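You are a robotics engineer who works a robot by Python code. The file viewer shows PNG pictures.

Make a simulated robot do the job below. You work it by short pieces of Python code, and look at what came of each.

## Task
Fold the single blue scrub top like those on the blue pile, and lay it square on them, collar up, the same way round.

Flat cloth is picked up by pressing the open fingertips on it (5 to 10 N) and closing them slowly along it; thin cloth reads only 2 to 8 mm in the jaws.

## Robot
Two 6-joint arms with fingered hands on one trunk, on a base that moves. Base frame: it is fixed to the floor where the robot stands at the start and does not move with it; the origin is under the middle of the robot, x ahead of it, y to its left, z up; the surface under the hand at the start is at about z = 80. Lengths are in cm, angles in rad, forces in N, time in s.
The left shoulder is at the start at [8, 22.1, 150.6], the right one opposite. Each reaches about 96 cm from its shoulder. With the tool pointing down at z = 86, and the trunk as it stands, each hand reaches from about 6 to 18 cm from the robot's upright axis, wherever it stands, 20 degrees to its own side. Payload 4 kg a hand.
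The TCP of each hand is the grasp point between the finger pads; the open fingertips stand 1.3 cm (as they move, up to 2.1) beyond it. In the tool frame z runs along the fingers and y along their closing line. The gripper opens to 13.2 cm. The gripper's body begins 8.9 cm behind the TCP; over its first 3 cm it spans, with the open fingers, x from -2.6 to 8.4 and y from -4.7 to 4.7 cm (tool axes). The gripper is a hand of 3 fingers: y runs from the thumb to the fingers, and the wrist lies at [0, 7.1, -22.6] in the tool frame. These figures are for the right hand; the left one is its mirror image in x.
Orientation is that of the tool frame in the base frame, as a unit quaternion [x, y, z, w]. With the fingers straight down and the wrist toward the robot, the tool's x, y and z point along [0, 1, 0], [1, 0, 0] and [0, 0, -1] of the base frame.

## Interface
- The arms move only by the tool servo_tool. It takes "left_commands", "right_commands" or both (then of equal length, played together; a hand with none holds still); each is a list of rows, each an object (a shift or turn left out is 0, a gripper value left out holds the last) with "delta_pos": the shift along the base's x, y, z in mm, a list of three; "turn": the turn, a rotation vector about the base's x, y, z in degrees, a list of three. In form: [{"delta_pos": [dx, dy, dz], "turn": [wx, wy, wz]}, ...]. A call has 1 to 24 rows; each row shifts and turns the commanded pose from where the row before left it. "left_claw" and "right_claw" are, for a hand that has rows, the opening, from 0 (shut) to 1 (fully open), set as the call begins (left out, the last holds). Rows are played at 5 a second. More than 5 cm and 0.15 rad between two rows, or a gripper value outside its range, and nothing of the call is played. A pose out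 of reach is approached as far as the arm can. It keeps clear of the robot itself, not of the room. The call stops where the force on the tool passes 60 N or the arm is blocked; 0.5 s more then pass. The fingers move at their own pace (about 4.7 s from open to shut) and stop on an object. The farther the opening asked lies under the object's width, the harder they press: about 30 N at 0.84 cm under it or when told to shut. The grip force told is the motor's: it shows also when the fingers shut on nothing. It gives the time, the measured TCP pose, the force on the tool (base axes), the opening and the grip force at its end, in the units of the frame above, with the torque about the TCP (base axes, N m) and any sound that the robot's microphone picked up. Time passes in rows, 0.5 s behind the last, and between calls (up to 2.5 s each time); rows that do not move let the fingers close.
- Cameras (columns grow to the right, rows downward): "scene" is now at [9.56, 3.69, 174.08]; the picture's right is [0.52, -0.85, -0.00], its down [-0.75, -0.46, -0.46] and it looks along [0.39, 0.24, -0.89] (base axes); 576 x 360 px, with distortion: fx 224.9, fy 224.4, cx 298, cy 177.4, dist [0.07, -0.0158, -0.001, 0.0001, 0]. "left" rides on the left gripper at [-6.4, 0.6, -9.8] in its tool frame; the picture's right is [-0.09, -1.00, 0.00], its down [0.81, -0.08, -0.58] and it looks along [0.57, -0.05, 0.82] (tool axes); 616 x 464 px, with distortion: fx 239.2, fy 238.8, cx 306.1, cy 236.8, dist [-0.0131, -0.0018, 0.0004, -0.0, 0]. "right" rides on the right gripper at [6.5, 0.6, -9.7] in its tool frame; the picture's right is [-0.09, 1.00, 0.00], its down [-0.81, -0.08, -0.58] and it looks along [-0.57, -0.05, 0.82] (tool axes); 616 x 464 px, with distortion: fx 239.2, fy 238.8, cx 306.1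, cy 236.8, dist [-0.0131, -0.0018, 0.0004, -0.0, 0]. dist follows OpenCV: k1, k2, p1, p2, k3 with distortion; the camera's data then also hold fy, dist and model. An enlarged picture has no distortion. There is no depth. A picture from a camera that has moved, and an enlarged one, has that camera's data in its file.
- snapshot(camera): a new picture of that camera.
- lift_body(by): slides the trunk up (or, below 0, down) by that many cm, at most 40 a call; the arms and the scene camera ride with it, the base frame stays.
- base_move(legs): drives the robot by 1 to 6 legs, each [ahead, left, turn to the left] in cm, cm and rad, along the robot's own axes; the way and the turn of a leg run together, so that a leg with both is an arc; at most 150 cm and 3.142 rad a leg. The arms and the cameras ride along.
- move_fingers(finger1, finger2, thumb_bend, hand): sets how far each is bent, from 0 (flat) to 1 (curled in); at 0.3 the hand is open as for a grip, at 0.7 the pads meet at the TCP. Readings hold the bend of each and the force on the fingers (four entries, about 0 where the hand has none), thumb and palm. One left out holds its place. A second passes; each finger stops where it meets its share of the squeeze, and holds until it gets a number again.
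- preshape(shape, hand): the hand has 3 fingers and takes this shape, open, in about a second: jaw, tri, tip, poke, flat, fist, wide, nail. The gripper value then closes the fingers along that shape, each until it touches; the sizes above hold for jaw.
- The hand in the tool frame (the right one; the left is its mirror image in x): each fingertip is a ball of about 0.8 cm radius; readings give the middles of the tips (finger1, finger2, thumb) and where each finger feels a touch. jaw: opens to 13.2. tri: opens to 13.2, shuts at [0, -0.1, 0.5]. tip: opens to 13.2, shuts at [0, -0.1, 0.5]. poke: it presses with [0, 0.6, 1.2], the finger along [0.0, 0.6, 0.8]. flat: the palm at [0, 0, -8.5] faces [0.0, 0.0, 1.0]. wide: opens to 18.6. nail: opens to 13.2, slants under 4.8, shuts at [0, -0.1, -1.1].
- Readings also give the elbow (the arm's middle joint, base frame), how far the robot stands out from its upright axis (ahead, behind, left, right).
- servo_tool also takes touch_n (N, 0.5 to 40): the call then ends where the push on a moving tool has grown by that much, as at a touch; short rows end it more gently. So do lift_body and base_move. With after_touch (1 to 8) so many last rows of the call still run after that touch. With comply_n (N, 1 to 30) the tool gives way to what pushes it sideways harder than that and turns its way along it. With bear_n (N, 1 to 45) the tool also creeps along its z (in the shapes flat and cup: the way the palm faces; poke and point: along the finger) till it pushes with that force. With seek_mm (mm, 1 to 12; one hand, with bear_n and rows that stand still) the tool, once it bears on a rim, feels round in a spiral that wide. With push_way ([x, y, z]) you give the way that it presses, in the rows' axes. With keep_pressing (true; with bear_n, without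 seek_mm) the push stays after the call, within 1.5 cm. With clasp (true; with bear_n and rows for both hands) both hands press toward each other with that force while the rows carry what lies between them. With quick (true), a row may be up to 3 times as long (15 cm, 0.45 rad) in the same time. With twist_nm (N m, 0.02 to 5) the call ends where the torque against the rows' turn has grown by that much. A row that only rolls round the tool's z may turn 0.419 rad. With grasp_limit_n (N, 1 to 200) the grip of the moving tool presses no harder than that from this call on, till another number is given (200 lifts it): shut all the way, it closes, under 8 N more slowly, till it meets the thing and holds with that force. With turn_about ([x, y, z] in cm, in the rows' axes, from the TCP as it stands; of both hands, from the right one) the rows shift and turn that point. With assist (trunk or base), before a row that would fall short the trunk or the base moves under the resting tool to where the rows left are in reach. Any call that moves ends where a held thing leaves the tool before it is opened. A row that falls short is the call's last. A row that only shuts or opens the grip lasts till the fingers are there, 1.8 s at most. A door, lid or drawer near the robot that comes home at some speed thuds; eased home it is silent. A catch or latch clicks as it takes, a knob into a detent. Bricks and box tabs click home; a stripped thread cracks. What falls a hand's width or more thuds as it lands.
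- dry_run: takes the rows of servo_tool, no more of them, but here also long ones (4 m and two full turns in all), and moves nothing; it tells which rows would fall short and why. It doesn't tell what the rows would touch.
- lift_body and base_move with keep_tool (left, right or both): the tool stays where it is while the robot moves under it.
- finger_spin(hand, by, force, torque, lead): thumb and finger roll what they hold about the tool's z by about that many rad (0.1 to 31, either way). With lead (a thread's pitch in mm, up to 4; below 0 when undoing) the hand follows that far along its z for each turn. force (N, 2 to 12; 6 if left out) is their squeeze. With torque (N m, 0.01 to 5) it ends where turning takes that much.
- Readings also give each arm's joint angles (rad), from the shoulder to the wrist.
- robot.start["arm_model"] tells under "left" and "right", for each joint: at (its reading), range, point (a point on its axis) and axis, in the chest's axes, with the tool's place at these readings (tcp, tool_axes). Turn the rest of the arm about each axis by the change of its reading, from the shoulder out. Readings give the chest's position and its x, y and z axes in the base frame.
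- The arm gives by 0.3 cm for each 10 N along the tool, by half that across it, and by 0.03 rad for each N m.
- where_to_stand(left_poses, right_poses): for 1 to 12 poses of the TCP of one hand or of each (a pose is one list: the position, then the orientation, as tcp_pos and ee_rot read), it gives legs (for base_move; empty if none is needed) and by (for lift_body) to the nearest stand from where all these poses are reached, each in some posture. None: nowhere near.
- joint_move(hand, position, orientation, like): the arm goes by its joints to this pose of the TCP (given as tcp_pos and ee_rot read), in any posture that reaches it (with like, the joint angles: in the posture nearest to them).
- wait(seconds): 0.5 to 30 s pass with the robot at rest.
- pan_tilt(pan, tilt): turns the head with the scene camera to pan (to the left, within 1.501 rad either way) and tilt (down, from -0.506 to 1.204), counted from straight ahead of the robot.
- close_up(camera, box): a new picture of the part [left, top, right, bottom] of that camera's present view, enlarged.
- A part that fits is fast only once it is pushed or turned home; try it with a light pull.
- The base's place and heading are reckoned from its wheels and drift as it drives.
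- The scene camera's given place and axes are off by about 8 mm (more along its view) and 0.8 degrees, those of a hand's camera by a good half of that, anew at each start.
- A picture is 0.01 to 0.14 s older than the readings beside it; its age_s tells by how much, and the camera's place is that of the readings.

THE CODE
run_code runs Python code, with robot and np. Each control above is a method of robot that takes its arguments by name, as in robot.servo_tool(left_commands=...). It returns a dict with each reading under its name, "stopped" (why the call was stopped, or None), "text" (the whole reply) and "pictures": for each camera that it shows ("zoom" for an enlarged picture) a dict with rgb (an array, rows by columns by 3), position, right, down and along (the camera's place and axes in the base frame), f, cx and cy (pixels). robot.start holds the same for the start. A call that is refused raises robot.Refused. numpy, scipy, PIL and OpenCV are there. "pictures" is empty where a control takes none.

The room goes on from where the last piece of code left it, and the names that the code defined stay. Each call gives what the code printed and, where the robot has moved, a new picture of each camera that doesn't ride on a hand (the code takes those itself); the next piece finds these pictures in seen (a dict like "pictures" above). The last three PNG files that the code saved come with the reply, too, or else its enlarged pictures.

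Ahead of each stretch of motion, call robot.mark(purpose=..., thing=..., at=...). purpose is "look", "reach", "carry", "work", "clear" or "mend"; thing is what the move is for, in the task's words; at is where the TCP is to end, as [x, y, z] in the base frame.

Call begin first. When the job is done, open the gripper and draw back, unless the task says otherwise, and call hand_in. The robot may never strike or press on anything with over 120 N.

Request:
begin()

```text
The code runs in /workdir/runs/start0.
time: 0.0
left_tcp_pos: [72.9, 22.06, 98.75]
left_ee_rot: [0.686, 0.684, 0.175, 0.174]
left_ft_force: [0.0, 0.0, 0.0]
left_wrist_torque: [0.0, 0.0, 0.0]
left_grip_width: 13.18
left_gripper_force: 0.1
left_shape: jaw
left_bend: [0.3, 0.3, 0.3]
left_finger forces: [0.1, 0.0, 0.0, 0.1, 0.1, 0.0]
left_fingertips: [[-1.16, 7.44, 0.49], [1.19, 7.46, 0.48], [0.05, -7.52, 0.42]]
left_joint angles: [-0.002, 0.639, 0.0, 1.025, -0.003, -1.859, -0.002]
left_elbow: [33.4, 22.0, 122.8]
right_tcp_pos: [65.79, -9.18, 98.54]
right_ee_rot: [0.707, 0.707, -0.001, -0.001]
right_ft_force: [0.0, 0.0, 0.0]
right_wrist_torque: [0.0, 0.0, 0.0]
right_grip_width: 13.18
right_gripper_force: 0.1
right_shape: jaw
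right_bend: [0.3, 0.3, 0.3]
right_finger forces: [0.0, 0.0, 0.0, 0.0, 0.0, 0.1]
right_fingertips: [[1.18, 7.45, 0.49], [-1.22, 7.39, 0.53], [-0.03, -7.55, 0.35]]
right_joint angles: [-0.197, 0.983, 0.0, 0.354, 0.14, -2.019, 0.213]
right_elbow: [40.7, -15.6, 133.0]
trunk travel left (down, up): [-75.9, 8.1]
robot x, y, heading: [-0.19, 0.17, 0.0]
stands out: [81.0, 29.0, 29.0, 30.0]
chest position: [0.58, 0.06, 150.62]
chest axes: [[1.0, 0.0, -0.0039], [0.0, 1.0, -0.0004], [0.0039, 0.0004, 1.0]]
head pan, tilt: [0.552, 1.084]
at 0 s; pictures: scene
```

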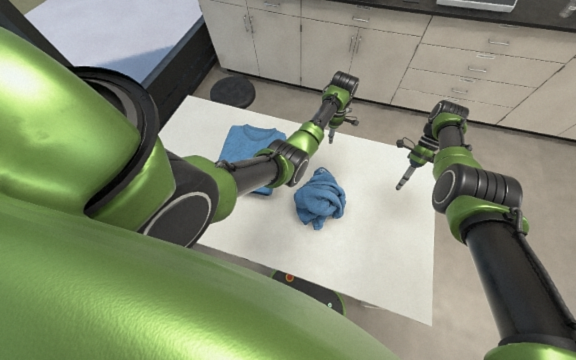

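```python
from PIL import Image
import cv2, json
print(robot.start.keys())
print(robot.start['arm_model'])
def save(p,name):
    Image.fromarray(np.asarray(p['rgb']).astype(np.uint8)).save(name)
r=robot.snapshot(camera='left'); pl=r['pictures']['left']; save(pl,'l.png')
r=robot.snapshot(camera='right'); pr=r['pictures']['right']; save(pr,'r.png')
print({k:v for k,v in pl.items() if k!='rgb'})
print({k:v for k,v in pr.items() if k!='rgb'})
r=robot.close_up(camera='scene',box=[200,100,380,250]); z=r['pictures']['zoom']; save(z,'z.png')
print({k:v for k,v in z.items() if k!='rgb'}, z['rgb'].shape)
```

```text
dict_keys(['stopped', 'text', 'time', 'left_tcp_pos', 'left_ee_rot', 'left_ft_force', 'left_wrist_torque', 'left_grip_width', 'left_gripper_force', 'left_shape', 'left_bend', 'left_finger forces', 'left_fingertips', 'left_joint angles', 'left_elbow', 'right_tcp_pos', 'right_ee_rot', 'right_ft_force', 'right_wrist_torque', 'right_grip_width', 'right_gripper_force', 'right_shape', 'right_bend', 'right_finger forces', 'right_fingertips', 'right_joint angles', 'right_elbow', 'trunk travel left (down, up)', 'robot x, y, heading', 'stands out', 'chest position', 'chest axes', 'head pan, tilt', 'pictures', 'arm_model'])
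{'left': {'at': [-0.00175, 0.63914, 0.0, 1.02538, -0.00262, -1.85912, -0.00157], 'range': [[-1.8675, 1.8675], [-1.15192, 2.16421], [0.0, 0.0], [0.03491, 2.56563], [-2.86234, 2.86234], [-2.00713, 2.00713], [-3.00197, 3.00197]], 'point': [[7.38, 22.02, 10.41], [7.42, 22.02, 0.05], [14.16, 22.02, -8.95], [32.94, 21.99, -27.68], [44.2, 21.97, -30.39], [67.35, 21.93, -28.13], [66.02, 21.95, -35.0]], 'axis': [[-0.0039, -0.0004, 1.0], [-0.0017, -1.0, -0.0004], [0.0, 0.0, 0.0], [-0.0017, -1.0, -0.0004], [-0.9952, 0.0017, -0.0975], [-0.0015, -1.0, -0.0031], [0.1895, -0.0033, 0.9819]], 'slides': [False, False, False, False, False, False, False], 'tcp': [72.13, 21.98, -51.28], 'tool_axes': [[0.0029, 1.0, 0.0028], [0.874, -0.0039, 0.486], [0.486, 0.001, -0.874]]}, 'right': {'at': [-0.19687, 0.98297, 0.0, 0.35378, 0.1398, -2.0197, 0.21258], 'range': [[-1.8675, 1.8675], [-1.15192, 2.16421], [0.0, 0.0], [0.03491, 2.56563], [-2.86234, 2.86234], [-2.00713, 2.00713], [-3.00197, 3.00197]], 'point': [[7.38, -22.15, 10.4], [7.42, -22.14, 0.03], [16.62, -20.31, -6.17], [40.15, -15.62, -17.47], [49.75, -13.7, -23.66], [71.96, -9.28, -28.96], [67.49, -9.27, -34.35]], 'axis': [[0.0039, 0.0004, -1.0], [0.1957, -0.9807, 0.0004], [0.0, 0.0, 0.0], [0.1957, -0.9807, 0.0004], [0.9549, 0.1904, -0.228], [0.1626, -0.9774, -0.1353], [-0.6383, 0.0003, -0.7698]], 'slides': [False, False, False, False, False, False, False], 'tcp': [65.02, -9.26, -51.56], 'tool_axes': [[-0.0003, 1.0, 0.0007], [1.0, 0.0003, 0.0058], [0.0058, 0.0007, -1.0]]}}
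{'position': array([ 68.69,  15.71, 107.73]), 'right': array([-0.8753, -0.089 , -0.4754]), 'down': array([-0.3381,  0.8155,  0.4697]), 'along': array([ 0.3459,  0.5719, -0.7438]), 'f': 239.2, 'cx': 306.1, 'cy': 236.8, 'fy': 238.8, 'dist': array([-0.0131, -0.0018,  0.0004, -0.    ,  0.    ]), 'model': 'radial', 'age_s': 0.051}
{'position': array([ 66.5 ,  -2.66, 108.22]), 'right': array([ 0.9956, -0.0933, -0.0038]), 'down': array([-0.0741, -0.8138,  0.5763]), 'along': array([-0.0568, -0.5735, -0.8172]), 'f': 239.2, 'cx': 306.1, 'cy': 236.8, 'fy': 238.8, 'dist': array([-0.0131, -0.0018,  0.0004, -0.    ,  0.    ]), 'model': 'radial', 'age_s': 0.026}
{'position': array([  9.56,   3.69, 174.08]), 'right': array([ 0.5241, -0.8516, -0.0017]), 'down': array([-0.7547, -0.4635, -0.4643]), 'along': array([ 0.3947,  0.2446, -0.8857]), 'f': 540.2, 'cx': 306.5, 'cy': 184.5, 'age_s': 0.026} (358, 576, 3)
at 0 s; pictures: l.png, r.png, z.png
```

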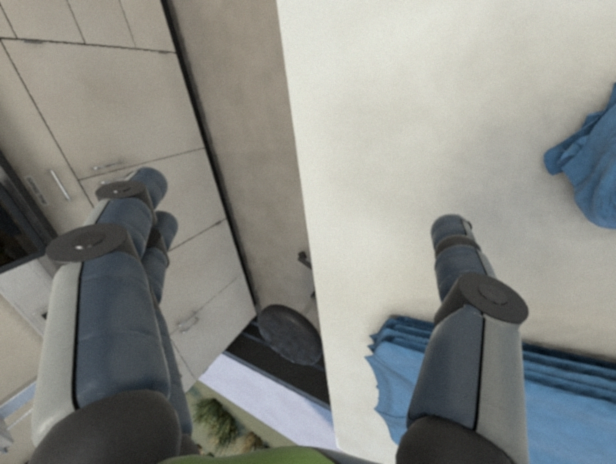

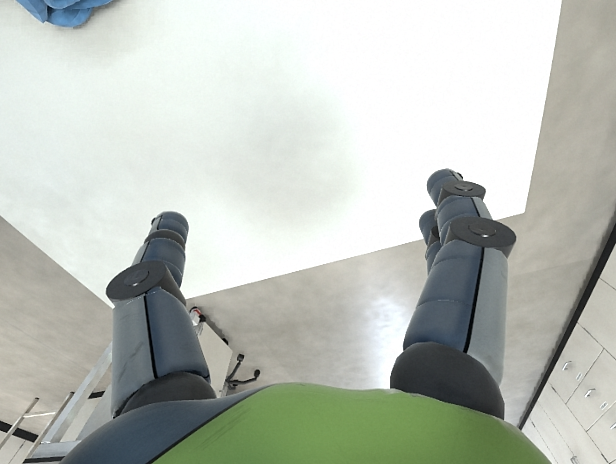

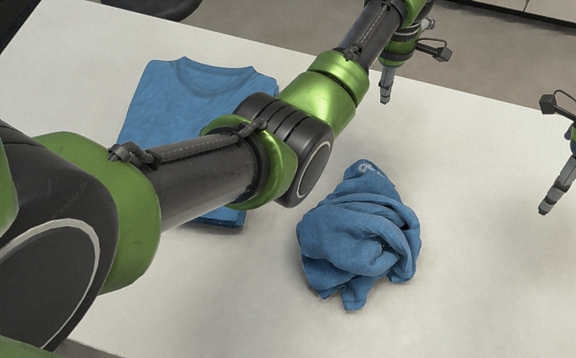

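```python
from scipy.spatial.transform import Rotation as Rot
def K_of(p):
    return np.array([[p['f'],0,p['cx']],[0,p.get('fy',p['f']),p['cy']],[0,0,1.]])
def D_of(p):
    return np.array(p['dist'],float) if p.get('dist') is not None else np.zeros(5)
def Rm(p): return np.array([p['right'],p['down'],p['along']],float)
def ray(p,u,v):
    n=cv2.undistortPoints(np.array([[[u,v]]],float),K_of(p),D_of(p))[0,0]
    d=Rm(p).T@np.array([n[0],n[1],1]); return d/np.linalg.norm(d)
def onz(p,u,v,z=80):
    d=ray(p,u,v); o=np.array(p['position']); return o+d*(z-o[2])/d[2]
def proj(p,X):
    X=np.atleast_2d(np.array(X,float)); c=(X-np.array(p['position']))@Rm(p).T
    uv,_=cv2.projectPoints(c,np.zeros(3),np.zeros(3),K_of(p),D_of(p)); return uv[:,0]
def tri(obs):
    A=np.zeros((3,3));b=np.zeros(3)
    for p,u,v in obs:
        d=ray(p,u,v);M=np.eye(3)-np.outer(d,d);A+=M;b+=M@np.array(p['position'])
    X=np.linalg.solve(A,b)
    return X,[np.linalg.norm(np.cross(X-np.array(p['position']),ray(p,u,v))) for p,u,v in obs]
def ortho(p,xr,yr,z=80,s=8,grid=10):
    # top-down view: up = +x, left = +y
    H=int((xr[1]-xr[0])*s);W=int((yr[1]-yr[0])*s)
    xs=xr[1]-(np.arange(H)+.5)/s; ys=yr[1]-(np.arange(W)+.5)/s
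    X,Y=np.meshgrid(xs,ys,indexing='ij')
    P=np.stack([X,Y,np.full_like(X,z)],-1).reshape(-1,3)
    c=(P-np.array(p['position']))@Rm(p).T
    x=c[:,0]/c[:,2];y=c[:,1]/c[:,2];r2=x*x+y*y;k=D_of(p);K=K_of(p)
    f=1+k[0]*r2+k[1]*r2*r2+k[4]*r2**3
    xd=x*f+2*k[2]*x*y+k[3]*(r2+2*x*x); yd=y*f+k[2]*(r2+2*y*y)+2*k[3]*x*y
    u=K[0,0]*xd+K[0,2];v=K[1,1]*yd+K[1,2]
    bad=(c[:,2]<=0)|(r2>4);u[bad]=-10;v[bad]=-10
    im=cv2.remap(np.asarray(p['rgb']).astype(np.uint8),u.reshape(H,W).astype(np.float32),v.reshape(H,W).astype(np.float32),cv2.INTER_CUBIC)
    if grid: im=gridit(im,xr,yr,s,grid)
    return im
def gridit(im,xr,yr,s,grid):
    im=im.copy();H,W=im.shape[:2];ov=im.copy()
    for x in np.arange(np.ceil(xr[0]/grid)*grid,xr[1]+.1,grid):
        r_=int((xr[1]-x)*s);cv2.line(ov,(0,r_),(W,r_),(255,0,0),1)
    for y in np.arange(np.ceil(yr[0]/grid)*grid,yr[1]+.1,grid):
        c_=int((yr[1]-y)*s);cv2.line(ov,(c_,0),(c_,H),(255,0,0),1)
    im=cv2.addWeighted(im,.7,ov,.3,0)
    for x in np.arange(np.ceil(xr[0]/grid)*grid,xr[1]+.1,grid):
        cv2.putText(im,'%d'%x,(2,int((xr[1]-x)*s)-2),0,.4,(200,0,0),1)
    for y in np.arange(np.ceil(yr[0]/grid)*grid,yr[1]+.1,grid):
        cv2.putText(im,'%d'%y,(int((yr[1]-y)*s)+2,H-4),0,.4,(200,0,0),1)
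    return im
def sv(im,n): Image.fromarray(im).save(n)
s0=robot.start['pictures']['scene']
for uv in [(188,96),(432,325),(435,180),(198,243),(231,126),(287,132),(268,196),(320,200)]:
    print(uv,onz(s0,*uv).round(1))
print(onz(pr,525,212),onz(pr,188,300),onz(pr,562,0),onz(pr,0,218))
sv(ortho(s0,(10,100),(-50,100),s=6),'o.png')
z1=robot.close_up(camera='scene',box=[275,160,371,235])['pictures']['zoom']
z2=robot.close_up(camera='scene',box=[205,115,301,205])['pictures']['zoom']
def up(p,k=2): return cv2.resize(np.asarray(p['rgb']).astype(np.uint8),None,fx=k,fy=k,interpolation=cv2.INTER_CUBIC)
sv(up(z1),'z1.png');sv(up(z2),'z2.png')
print(z1['f'],z2['f'],z1['rgb'].shape)
```

```text
(188, 96) [ 63.3 110.2  80. ]
(432, 325) [ 26.9 -39.   80. ]
(435, 180) [ 83.2 -24.6  80. ]
(198, 243) [ 4.8 48.4 80. ]
(231, 126) [59.2 76.2 80. ]
(287, 132) [71.5 48.8 80. ]
(268, 196) [36.3 36.2 80. ]
(320, 200) [46.9 15.3 80. ]
[ 94.47787497 -21.03756631  80.        ] [ 42.20761415 -34.33891547  80.        ] [88.99766517  0.61489195 80.        ] [ 21.77295177 -15.27424654  80.        ]
1076.4 897.6 (358, 576, 3)
at 0 s; pictures: o.png, z1.png, z2.png
```

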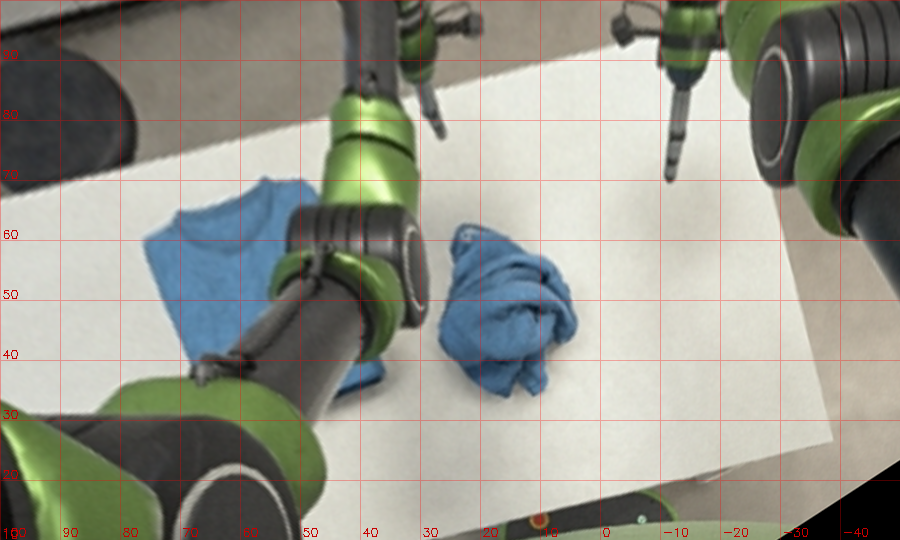

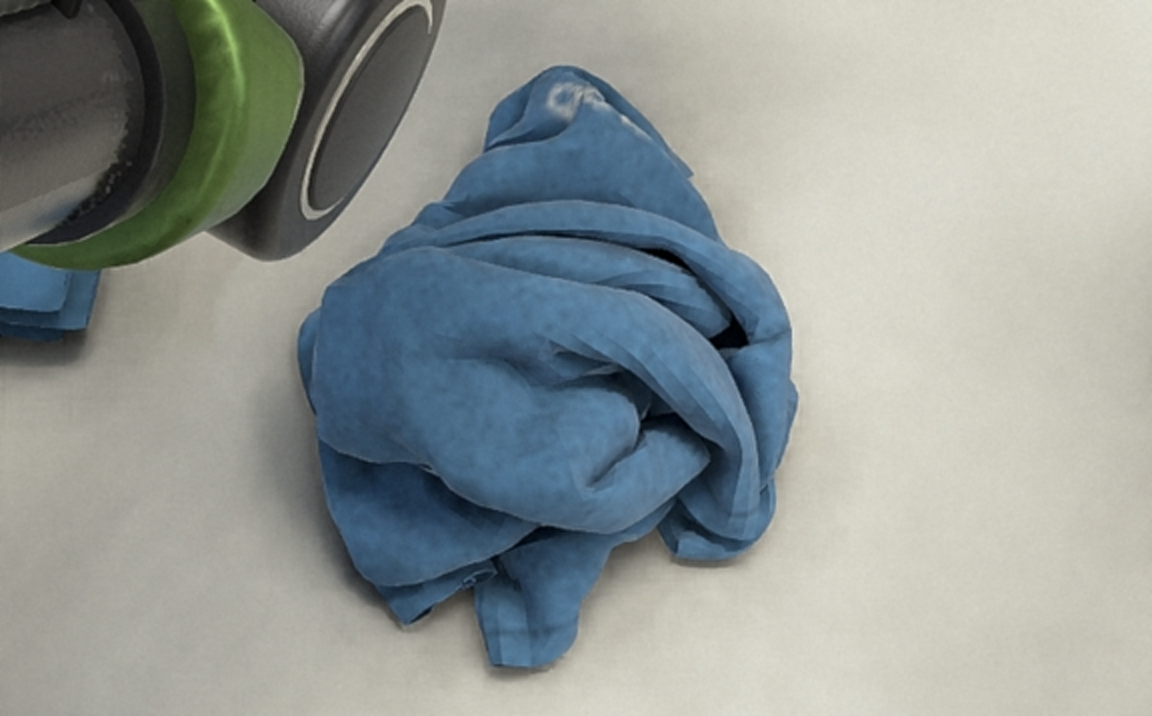

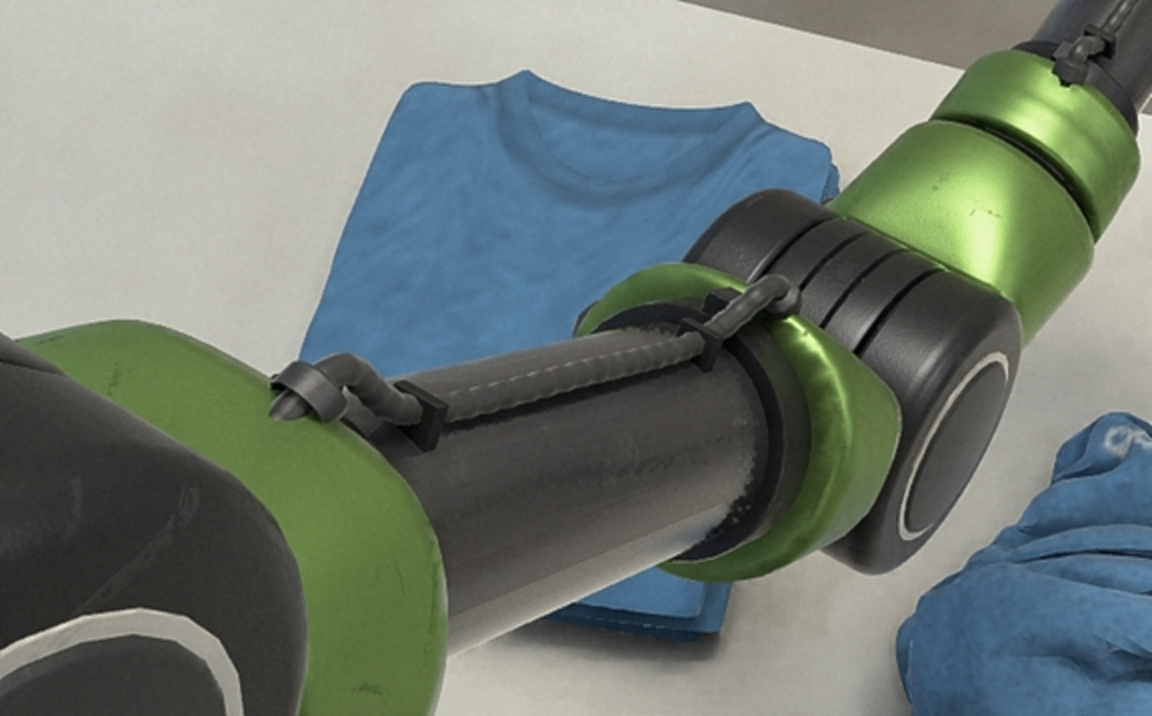

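```python
def zoom(cam,box,name,k=2):
    z=robot.close_up(camera=cam,box=[int(b) for b in box])['pictures']['zoom']; sv(up(z,k),name); return z
za=zoom('scene',[295,200,345,232],'z1.png')
zb=zoom('scene',[300,163,350,195],'z2.png')
zc=zoom('left',[360,300,616,464],'z3.png')
print(za['f'],zb['f'],zc['f'])
```

```text
2521.4 2515.1 540.0
at 0 s; pictures: z1.png, z2.png, z3.png
```

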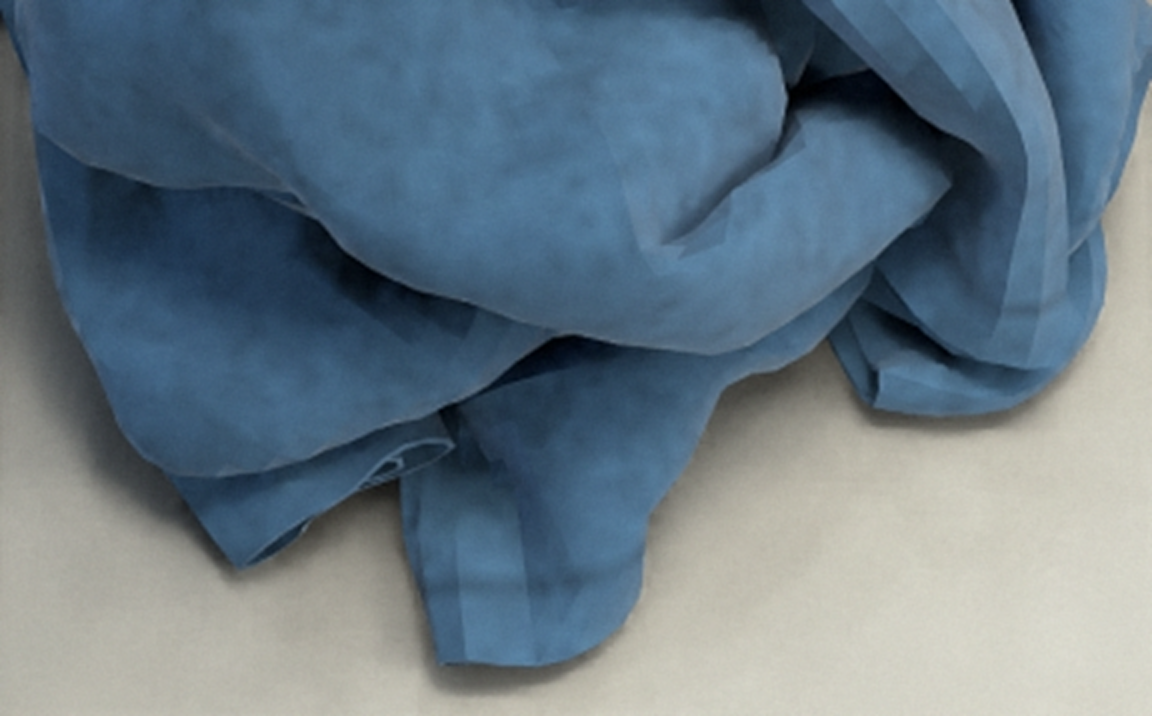

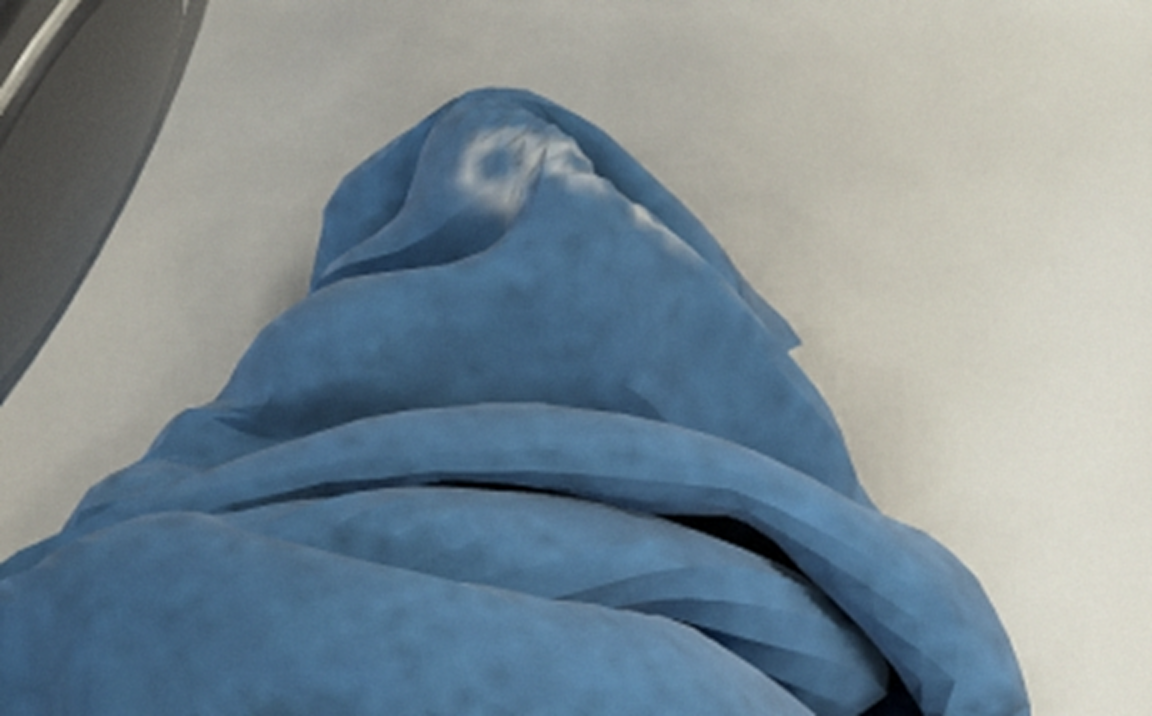

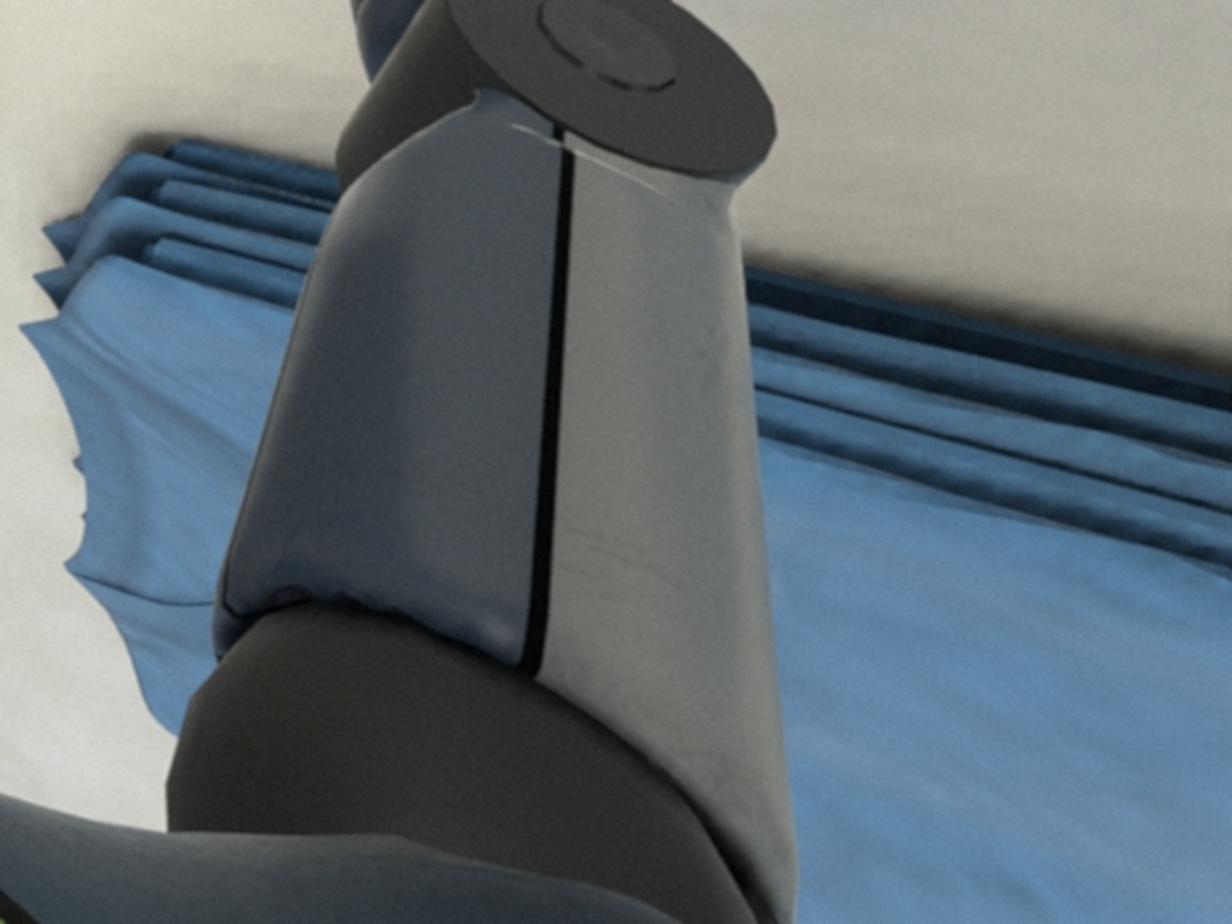

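```python
from scipy.optimize import least_squares
AM=robot.start['arm_model']
ST=dict(robot.start)
def fk(h,q,full=False):
    m=AM[h];R=np.eye(3);t=np.zeros(3);pts=[]
    for i in range(7):
        a=np.array(m['axis'][i]);p=np.array(m['point'][i])
        pts.append(R@p+t)
        if np.linalg.norm(a)<.5: continue
        Ri=Rot.from_rotvec(a/np.linalg.norm(a)*(q[i]-m['at'][i])).as_matrix()
        t=R@(p-Ri@p)+t;R=R@Ri
    P=R@np.array(m['tcp'])+t;T=R@np.array(m['tool_axes']).T
    return (P,T,pts) if full else (P,T)
IDX=[0,1,3,4,5,6]
def chest(st=None):
    st=st or ST
    return np.array(st['chest position']),np.array(st['chest axes']).T
def ik(h,P,T,q0=None,ch=None):
    c,C=ch if ch is not None else chest()
    Pc=C.T@(np.array(P)-c);Tc=C.T@T
    q0=np.array(ST[h+'_joint angles'] if q0 is None else q0,float)
    rg=np.array(AM[h]['range'])[IDX]
    def f(x):
        q=np.zeros(7);q[IDX]=x;p,t=fk(h,q)
        return np.r_[p-Pc,20*Rot.from_matrix(t@Tc.T).as_rotvec()]
    s=least_squares(f,np.clip(q0[IDX],rg[:,0]+1e-3,rg[:,1]-1e-3),bounds=(rg[:,0],rg[:,1]),max_nfev=60)
    q=np.zeros(7);q[IDX]=s.x
    return q,np.linalg.norm(s.fun)
DOWN=np.array([[0,1,0],[1,0,0],[0,0,-1.]]).T
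def ori(yaw=0,tilt=0,roll=0,side=0):
    # yaw about base z; tilt fingers forward; side: fingers toward left; roll about the fingers (deg)
    return (Rot.from_euler('z',yaw,degrees=True)*Rot.from_euler('x',side,degrees=True)*Rot.from_euler('y',-tilt,degrees=True)*Rot.from_euler('z',roll,degrees=True)).as_matrix()@DOWN
print(ori(0,29).round(2))
for dz in (8,0,-10):
  ch=(np.array([0.58,0,150.6+dz]),np.eye(3))
  print('trunk',dz)
  for tilt in (0,20,40):
    for z in (81,100,120):
        print(tilt,z,[x for x in range(15,100,5) if ik('right',[x,-15,z],ori(0,tilt),ch=ch)[1]<.2])
for h in('left','right'):
    print([p.round(1) for p in fk(h,np.zeros(7),True)[2]],fk(h,np.zeros(7)))
```

```text
[[ 0.    0.87  0.48]
 [ 1.    0.    0.  ]
 [ 0.    0.48 -0.87]]
trunk 8
0 81 [15, 20, 25, 30, 35, 40, 45]
0 100 []
0 120 []
20 81 [15, 20, 25, 30, 35, 40, 45, 50, 55]
20 100 [15, 60, 65, 70]
20 120 []
40 81 [15, 20, 25, 30, 35, 40, 45, 50, 55, 60]
40 100 [15, 20, 25, 30, 35, 40, 45, 50, 55, 60, 65, 70, 75]
40 120 [75, 80, 85]
trunk 0
0 81 [15, 20, 50, 55]
0 100 []
0 120 []
20 81 [15, 20, 25, 30, 35, 40, 45, 50, 55, 60]
20 100 [70, 75]
20 120 [80]
40 81 [15, 20, 25, 30, 35, 40, 45, 50, 55, 60, 65, 70]
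40 100 [40, 45, 50, 55, 60, 65, 70, 75, 80]
40 120 [85]
trunk -10
0 81 []
0 100 []
0 120 []
20 81 [15, 20, 25, 30, 55, 60, 65, 70]
20 100 []
20 120 []
40 81 [15, 20, 25, 30, 35, 40, 45, 50, 55, 60, 65, 70, 75]
40 100 [75, 80, 85]
40 120 []
[array([ 7.4, 22. , 10.4]), array([ 7.4, 22. ,  0.1]), array([  7.5,  22. , -11.2]), array([ 11.4,  22. , -37.4]), array([  7.6,  22. , -48.4]), array([  7.7,  22. , -71.6]), array([  7.7,  22. , -78.6])] (array([ 16.85955245,  22.05529468, -93.43488294]), array([[-1.01526492e-04,  7.63527661e-01,  6.45835074e-01],
       [ 1.00000807e+00, -1.20505106e-04,  2.56436444e-04],
       [ 2.99491477e-04,  6.45842633e-01, -7.63524716e-01]]))
[array([  7.4, -22.2,  10.4]), array([  7.4, -22.1,   0. ]), array([  7.5, -22.1, -11.2]), array([ 11.4, -22.1, -37.4]), array([  7.6, -22.1, -48.4]), array([  7.7, -22.1, -71.7]), array([  7.7, -22.1, -78.7])] (array([ 16.88623311, -22.10545062, -93.45179439]), array([[-1.92558886e-04,  7.63454809e-01,  6.45887623e-01],
       [ 1.00000022e+00, -4.60189858e-05,  3.55595378e-04],
       [ 3.05144543e-04,  6.45887361e-01, -7.63454768e-01]]))
at 0 s; pictures: none, as the robot has not moved
```

```python
import time
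# fast FK/IK
def rodr(a,t):
    K=np.array([[0,-a[2],a[1]],[a[2],0,-a[0]],[-a[1],a[0],0]]);return np.eye(3)+np.sin(t)*K+(1-np.cos(t))*K@K
MM={h:dict(a=[np.array(AM[h]['axis'][i])/np.linalg.norm(AM[h]['axis'][i]) for i in IDX],p=[np.array(AM[h]['point'][i]) for i in IDX],at=np.array(AM[h]['at'])[IDX],rg=np.array(AM[h]['range'])[IDX],tcp=np.array(AM[h]['tcp']),T=Rot.from_matrix(np.array(AM[h]['tool_axes']).T).as_matrix()) for h in AM}
def fkj(h,x):
    m=MM[h];R=np.eye(3);t=np.zeros(3);A=[];Pp=[]
    for i in range(6):
        A.append(R@m['a'][i]);Pp.append(R@m['p'][i]+t)
        Ri=rodr(m['a'][i],x[i]-m['at'][i]);t=R@(m['p'][i]-Ri@m['p'][i])+t;R=R@Ri
    P=R@m['tcp']+t;A=np.array(A);Pp=np.array(Pp)
    return P,R@m['T'],np.r_[np.cross(A,P-Pp).T,20*A.T],Pp
def ik(h,P,T,q0=None,ch=None,n=40):
    c,C=ch if ch is not None else chest()
    Pc=C.T@(np.array(P,float)-c);Tc=C.T@T
    x=np.array(ST[h+'_joint angles'] if q0 is None else q0,float)[IDX];rg=MM[h]['rg']
    for it in range(n):
        p,t,J,_=fkj(h,x);e=np.r_[Pc-p,20*cv2.Rodrigues(Tc@t.T)[0][:,0]];E=np.linalg.norm(e)
        if E<.02:break
        free=np.ones(6,bool)
        for k in range(3):
            Jf=J*free;dx=Jf.T@np.linalg.solve(Jf@Jf.T+(0.05+.3*E)*np.eye(6),e)
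            hit=((x<=rg[:,0]+1e-6)&(dx<0))|((x>=rg[:,1]-1e-6)&(dx>0))
            if not hit.any():break
            free&=~hit
        dx*=min(1,.4/max(1e-9,abs(dx).max()));x=np.clip(x+dx,rg[:,0],rg[:,1])
    q=np.zeros(7);q[IDX]=x
    return q,E
def rngs(v): 
    if not v: return '-'
    out=[];s=v[0];p=s
    for a in v[1:]+[None]:
        if a is None or a-p>5: out.append(f'{s}-{p}');s=a
        p=a
    return ','.join(out)
t0=time.time()
for dz in (0,-12):
  ch=(np.array([0.58,0,150.6+dz]),np.eye(3))
  print('trunk',dz)
  for yaw in (-135,-90,-45,0,45,90,135,170):
    o=[]
    for tilt,z in ((0,81),(0,100),(0,115)):
        q0=[0,.5,0,1,0,-1,np.radians(yaw)*np.sign(1)]
        ok=[]
        for x in range(15,95,5):
            q,E=ik('right',[x,-15,z],ori(yaw,tilt),q0=q0,ch=ch)
            if E>.2: 
                q0b=list(q0);q0b[6]*=-1;q,E=ik('right',[x,-15,z],ori(yaw,tilt),q0=q0b,ch=ch)
            if E<.2: ok.append(x);ql=q
        o.append(rngs(ok))
    print(yaw,o,ql.round(2))
print(time.time()-t0)
```

```text
trunk 0
-135 ['15-65', '15-75', '40-80'] [-0.03  0.96  0.    0.86  0.47 -1.31  2.39]
-90 ['15-60', '15-70', '65-75'] [-0.    0.96  0.    0.87  0.71 -1.77  1.74]
-45 ['15-55', '-', '-'] [-0.04  0.51  0.    0.68  0.5  -1.69  0.76]
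0 ['15-20,50-55', '-', '-'] [-0.13  0.72  0.    0.29  0.09 -1.7   0.11]
45 ['15-15,40-55', '-', '-'] [-0.23  0.59  0.    0.53 -0.35 -1.73 -0.5 ]
90 ['15-60', '55-70', '70-75'] [-0.21  1.03  0.    0.73 -0.71 -1.85 -1.54]
135 ['15-65', '20-75', '45-80'] [-0.18  1.01  0.    0.77 -0.57 -1.37 -2.18]
170 ['15-65', '15-80', '40-85'] [-0.12  1.19  0.    0.41 -0.23 -0.94 -2.78]
trunk -12
-135 ['15-75', '40-80', '60-85'] [-0.03  1.41  0.    0.3   0.49 -1.21  2.33]
-90 ['15-70', '60-75', '75-80'] [-0.    1.4   0.    0.31  0.7  -1.68  1.67]
-45 ['15-15,60-65', '-', '-'] [-0.03  0.8   0.    0.52  0.51 -1.81  0.82]
0 ['-', '-', '-'] [-0.03  0.8   0.    0.52  0.51 -1.81  0.82]
45 ['65-65', '-', '-'] [-0.19  0.99  0.    0.16 -0.37 -1.74 -0.54]
90 ['40-65', '70-75', '-'] [-0.21  1.02  0.    0.65 -0.7  -1.79 -1.48]
135 ['15-75', '35-80', '65-80'] [-0.18  1.13  0.    0.88 -0.56 -1.57 -2.31]
170 ['15-75', '40-80', '55-85'] [-0.12  1.25  0.    0.63 -0.2  -1.21 -2.84]
7.982621908187866
at 0 s; pictures: none, as the robot has not moved
```

```python
zl=zoom('left',[500,70,616,240],'z1.png')
zr=zoom('right',[0,0,150,60],'z2.png')
print(zl['f'],zr['f'],zl['rgb'].shape)
```

```text
621.9 891.2 (462, 616, 3)
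at 0 s; pictures: z1.png, z2.png
```

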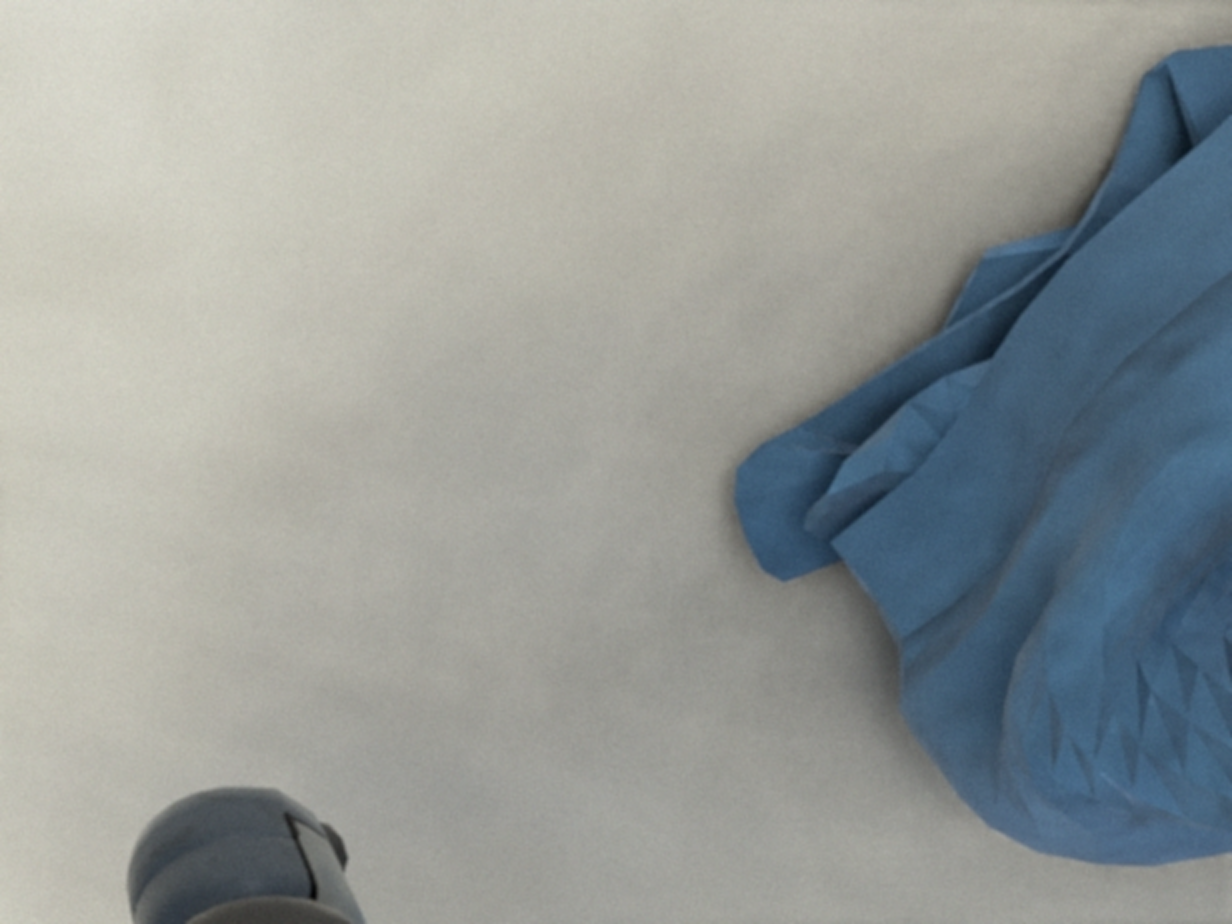

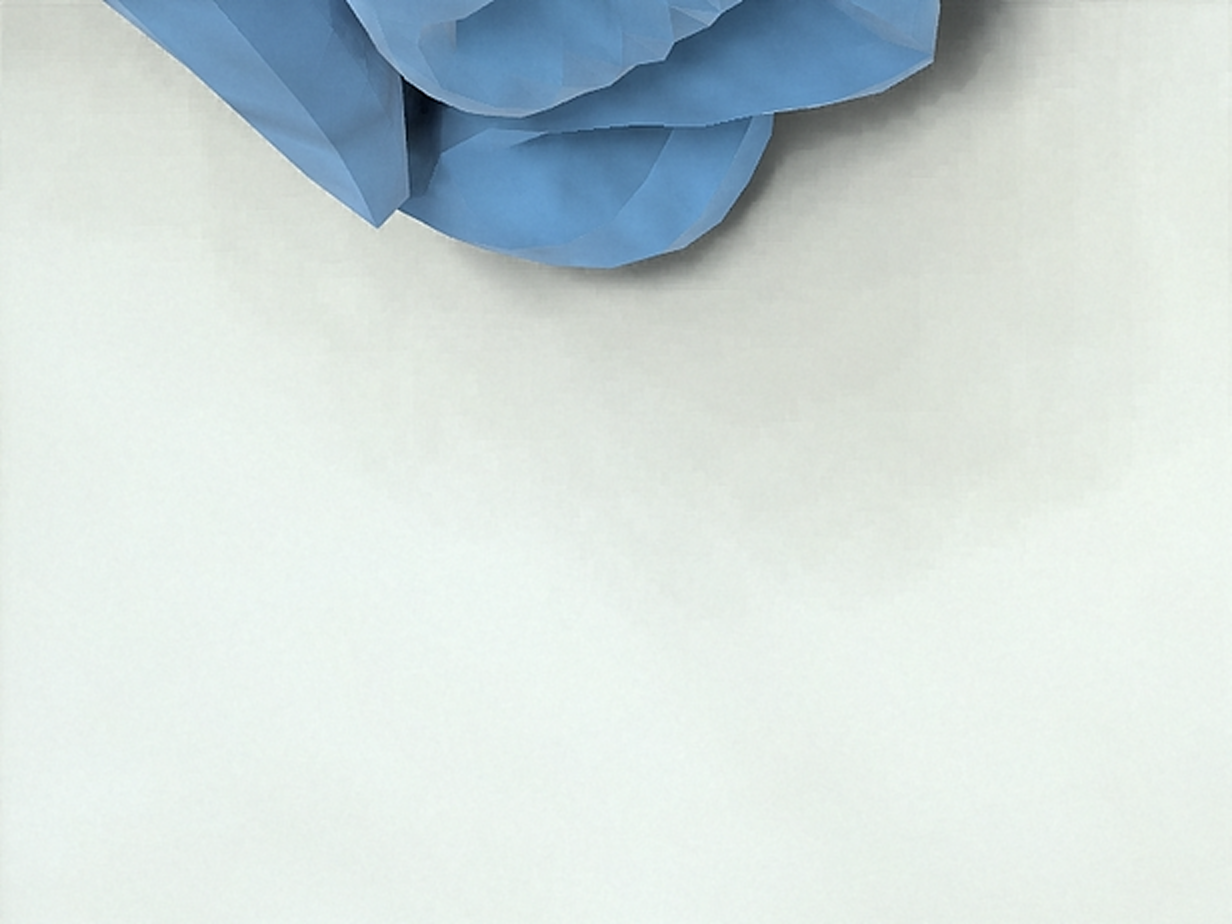

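```python
for uv in [(440,662),(545,665),(640,600),(410,500),(650,520),(530,580),(450,440),(240,568),(878,405)]:
    print(uv,onz(za,uv[0]/2,uv[1]/2,81.5).round(1))
print('H2',tri([(za,1030/2,365/2),(zr,380/2,225/2)]))
print('tipcorner',tri([(zb,800/2,345/2),(zl,985/2,255/2)]))
print('pile collar pt',tri([(z2,748/2,102/2),(zc,22/2,327/2)]), tri([(z2,527/2,70/2),(zc,66/2,566/2)]))
print('pile far-right',tri([(z2,828/2,150/2),(zc,105/2,260/2)]))
for zz in (84,85,86):
    print(zz,[onz(z2,u/2,v/2,zz).round(1) for u,v in [(410,85),(828,148),(700,615),(303,360),(527,70),(748,102)]])

def Tof(st,h): return Rot.from_quat(st[h+'_ee_rot']).as_matrix()
def Pof(st,h): return np.array(st[h+'_tcp_pos'],float)
def upd(r):
    for k,v in r.items():
        if k not in('pictures',): ST[k]=v
    return r
def show(r):
    upd(r)
    print('t',r.get('time'),'stopped',r.get('stopped'))
    for h in('left','right'):
        if h+'_tcp_pos' in r: print(' ',h,np.round(r[h+'_tcp_pos'],1),'z-ax',Tof(r,h)[:,2].round(2),'y-ax',Tof(r,h)[:,1].round(2),'F',r[h+'_ft_force'],'w',r[h+'_grip_width'],'gf',r[h+'_gripper_force'])
from scipy.interpolate import CubicSpline, PchipInterpolator
from scipy.spatial.transform import RotationSpline, Slerp
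def dense(P0,T0,wps,M=400):
    Ps=[np.array(P0,float)]+[np.array(w[0],float) for w in wps];Ts=[T0]
    for w in wps: Ts.append(Ts[-1] if w[1] is None else w[1])
    Rs=Rot.from_matrix(np.array(Ts))
    d=[max(np.linalg.norm(Ps[i+1]-Ps[i]),30*(Rs[i+1]*Rs[i].inv()).magnitude(),1e-3) for i in range(len(wps))]
    s=np.r_[0,np.cumsum(d)]
    fp=PchipInterpolator(s,np.array(Ps)) if len(Ps)>2 else (lambda t: Ps[0]+np.outer(t/s[-1],Ps[1]-Ps[0]))
    return s[-1],fp,Slerp(s,Rs)
def ease(n,a=.22):
    v=np.ones(n);k=max(1,int(round(n*a)))
    if n>2:
        for i in range(k):
            w=(i+1)/(k+1);v[i]=min(v[i],.2+.8*w);v[-1-i]=min(v[-1-i],.2+.8*w)
    return np.r_[0,np.cumsum(v)]/v.sum()
def plan(L=None,R=None,step=4.0,n=None,a=.22):
    W={h:w for h,w in(('left',L),('right',R)) if w}
    D={h:dense(Pof(ST,h),Tof(ST,h),w) for h,w in W.items()}
    n=n or max(1,int(np.ceil(max(d[0] for d in D.values())/step)))
    while True:
        u=ease(n,a);out={};ok=True
        for h,(S,fp,fr) in D.items():
            t=np.clip(u*S,0,S);P=fp(t);Rr=fr(t)
            dp=np.diff(P,axis=0);dr=(Rr[1:]*Rr[:-1].inv()).as_rotvec()
            if np.linalg.norm(dp,axis=1).max()>min(4.9,step*1.2) or np.linalg.norm(dr,axis=1).max()>.147: ok=False
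            out[h]=dict(P=P,R=Rr,rows=[dict(delta_pos=[float(x) for x in a_*10],turn=[float(x) for x in np.degrees(b)]) for a_,b in zip(dp,dr)])
        if ok: return out
        n+=1
def check(pl,ch=None,verbose=True):
    res={}
    for h,d in pl.items():
        q=np.array(ST[h+'_joint angles']);bad=[];mx=0;qs=[]
        for i,(P,R_) in enumerate(zip(d['P'],d['R'])):
            q2,E=ik(h,P,R_.as_matrix(),q0=q,ch=ch);mx=max(mx,abs(q2-q).max());q=q2;qs.append(q)
            if E>.3: bad.append((i,round(E,1)))
        res[h]=qs
        if verbose: print(h,'rows',len(d['rows']),'bad',bad,'maxdq %.2f'%mx,'qend',q.round(2))
    return res
def dry(pl):
    n=len(next(iter(pl.values()))['rows']);k=int(np.ceil(n/24));kw={}
    for h,d in pl.items():
        ii=list(range(0,n+1,k));
        if ii[-1]!=n: ii.append(n)
        P=d['P'][ii];Rr=d['R'][ii]
        kw[h+'_commands']=[dict(delta_pos=[float(x) for x in a_*10],turn=[float(x) for x in np.degrees(b)]) for a_,b in zip(np.diff(P,axis=0),(Rr[1:]*Rr[:-1].inv()).as_rotvec())]
    print(robot.dry_run(**kw)['text'][:900])
def run(pl,lc=None,rc=None,**kw):
    n=len(next(iter(pl.values()))['rows']);k=int(np.ceil(n/24));m=int(np.ceil(n/k))
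    for i in range(0,n,m):
        a={h+'_commands':d['rows'][i:i+m] for h,d in pl.items()}
        if lc is not None:a['left_claw']=lc
        if rc is not None:a['right_claw']=rc
        r=robot.servo_tool(**a,**kw);upd(r)
        if r['stopped']: break
    show(r);return r
pl=plan(L=[([62,36,106],ori(50,20)),([56,44,108],ori(95,15))],R=[([52,-4,99],ori(-50,10)),([36,9,94],ori(-70,8))])
check(pl);dry(pl)
```

```text
(440, 662) [33.5 10.9 81.5]
(545, 665) [34.4  9.2 81.5]
(640, 600) [36.4  8.3 81.5]
(410, 500) [35.8 12.9 81.5]
(650, 520) [37.9  8.9 81.5]
(530, 580) [35.7 10.2 81.5]
(450, 440) [37.2 12.8 81.5]
(240, 568) [33.1 14.9 81.5]
(878, 405) [42.1  6.3 81.5]
H2 (array([44.22135665,  3.64428801, 81.38754147]), [np.float64(0.521212154990707), np.float64(0.5212121549907073)])
tipcorner (array([59.59256745, 15.40773381, 80.87686053]), [np.float64(0.9326955347225445), np.float64(0.9326955347225461)])
pile collar pt (array([67.42275685, 53.13578714, 83.91418117]), [np.float64(0.4727411526643764), np.float64(0.47274115266436967)]) (array([62.20589629, 66.8891496 , 83.8658799 ]), [np.float64(0.42214764054947207), np.float64(0.4221476405494792)])
pile far-right (array([66.09535   , 46.03595753, 85.13179539]), [np.float64(0.4943432532815787), np.float64(0.4943432532815896)])
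84 [array([57.6, 72.8, 84. ]), array([67.4, 47.1, 84. ]), array([36.8, 35.5, 84. ]), array([38. , 64.9, 84. ]), array([62.6, 67.2, 84. ]), array([67.9, 53.5, 84. ])]
85 [array([57.1, 72.1, 85. ]), array([66.8, 46.6, 85. ]), array([36.5, 35.1, 85. ]), array([37.7, 64.2, 85. ]), array([62. , 66.5, 85. ]), array([67.2, 52.9, 85. ])]
86 [array([56.6, 71.3, 86. ]), array([66.2, 46.1, 86. ]), array([36.2, 34.8, 86. ]), array([37.4, 63.5, 86. ]), array([61.4, 65.7, 86. ]), array([66.6, 52.4, 86. ])]
left rows 14 bad [(3, np.float64(0.3)), (4, np.float64(1.9)), (5, np.float64(3.2)), (6, np.float64(4.1)), (7, np.float64(4.8)), (8, np.float64(5.0)), (9, np.float64(4.9)), (10, np.float64(4.7)), (11, np.float64(4.3)), (12, np.float64(3.9)), (13, np.float64(3.5)), (14, np.float64(3.2))] maxdq 0.14 qend [ 0.44  0.43  0.    1.6   0.47 -2.01  1.47]
right rows 14 bad [(0, np.float64(1.5)), (2, np.float64(1.1)), (3, np.float64(2.4)), (4, np.float64(3.9)), (5, np.float64(3.7)), (6, np.float64(2.6)), (7, np.float64(1.1))] maxdq 0.70 qend [-0.75  0.06  0.    1.74  0.51 -1.56  2.03]
left hand would fall short: row 3, 4, 5, 6, 7, 8, 9, 10, 11 (row 3: joint 5 at its end (1 is at the shoulder); short by 0.6 cm and 0.017 rad; no clear posture reaches the last pose from here; it does with the base -10.0 cm ahead and 0.0 to the left; it does with the tool turned by [0.524, 0.052, 0.0] rad about the base axes; with assist the robot looks for a place from which the rows are in reach)
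right hand would fall short: row 1, 2, 3, 4, 5, 6, 7, 8, 9, 10, 11, 12, 13, 14 (row 1: joint 5 at its end (1 is at the shoulder); short by 0.6 cm and 0.035 rad; another posture of the arm reaches the last pose; with assist the robot looks for a place from which the rows are in reach)
left fingertips at the last pose, as now bent (base frame): [[56.4, 51.3, 109.6], [54.0, 51.1, 109.6], [56.5, 36.8, 105.8]]
right fingertips at the last pose, as now bent (base frame): [[39.3, 2.4, 94.8], [37.0, 1.
at 0 s; pictures: scene
```

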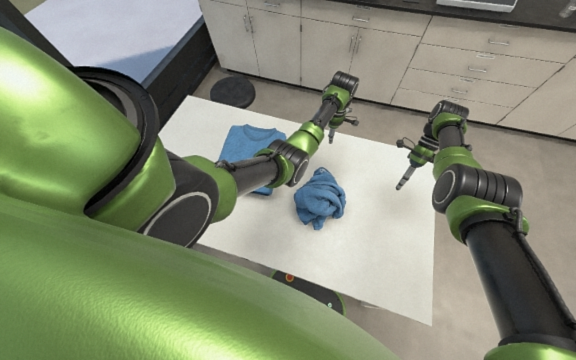

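```python
def ori(yaw=0,tilt=0,side=0,head=0):
    return (Rot.from_euler('z',head,degrees=True)*Rot.from_euler('x',side,degrees=True)*Rot.from_euler('y',-tilt,degrees=True)*Rot.from_euler('z',yaw,degrees=True)).as_matrix()@DOWN
pl=plan(L=[([68,34,104],ori(45,35)),([60,44,108],ori(95,25))],R=[([58,-6,100],ori(-35,28)),([44,3,98],ori(-70,22)),([36,8.5,93],ori(-80,8))])
check(pl);dry(pl)
for yaw in(-60,-70,-80,-90):
  for tilt in (0,10):
    q,E=ik('right',[35.5,10,81],ori(yaw,tilt),q0=[-.75,.06,0,1.7,.5,-1.5,2]);print(yaw,tilt,q.round(2),round(E,2))
for P,T in [([45,5,110],ori(-80,25)),([55,0,130],ori(-90,50)),([62,-3,150],ori(-90,70)),([62,-3,170],ori(-90,90)),([55,-3,175],ori(-90,100))]:
    q,E=ik('right',P,T,q0=q);print(P,q.round(2),round(E,2))
```

```text
left rows 15 bad [] maxdq 0.12 qend [ 0.6   0.4   0.    1.59  0.9  -1.9   1.24]
right rows 15 bad [(0, np.float64(1.5)), (1, np.float64(0.3)), (2, np.float64(1.4)), (3, np.float64(2.8)), (4, np.float64(2.5)), (5, np.float64(1.0))] maxdq 0.54 qend [-0.74 -0.08  0.    1.83  0.51 -1.29  2.06]
right hand would fall short: row 1, 2, 3, 4, 5, 6, 7, 8, 9, 10, 11, 12, 14, 15 (row 1: joint 5 at its end (1 is at the shoulder); short by 0.4 cm and 0.052 rad; another posture of the arm reaches the last pose; with assist the robot looks for a place from which the rows are in reach)
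left fingertips at the last pose, as now bent (base frame): [[60.6, 51.4, 107.9], [58.4, 51.2, 106.9], [60.6, 36.5, 108.0]]
right fingertips at the last pose, as now bent (base frame): [[38.1, 1.3, 93.1], [35.8, 0.9, 92.7], [34.4, 15.8, 92.6]]
-60 0 [-0.7   0.1   0.    1.28  0.71 -1.32  1.58] 0.0
-60 10 [-0.76  0.02  0.    1.39  0.61 -1.18  1.58] 0.0
-70 0 [-0.7   0.07  0.    1.32  0.7  -1.2   1.73] 0.0
-70 10 [-0.78 -0.01  0.    1.42  0.6  -1.06  1.73] 0.0
-80 0 [-0.72  0.04  0.    1.36  0.67 -1.09  1.89] 0.0
-80 10 [-0.79 -0.04  0.    1.44  0.56 -0.94  1.9 ] 0.0
-90 0 [-0.74  0.01  0.    1.39  0.61 -0.98  2.07] 0.0
-90 10 [-0.81 -0.06  0.    1.46  0.49 -0.82  2.09] 0.0
[45, 5, 110] [-0.61  0.04  0.    2.18  0.4  -1.58  1.99] 0.0
[55, 0, 130] [-0.47  0.29  0.    2.38  0.32 -1.64  1.9 ] 0.0
[62, -3, 150] [-0.35  0.69  0.    2.32  0.37 -1.72  1.75] 0.0
[62, -3, 170] [-0.36  1.06  0.    2.22  0.34 -1.7   1.62] 0.0
[55, -3, 175] [-0.45  1.12  0.    2.37  0.26 -1.77  1.54] 0.01
at 0 s; pictures: scene
```

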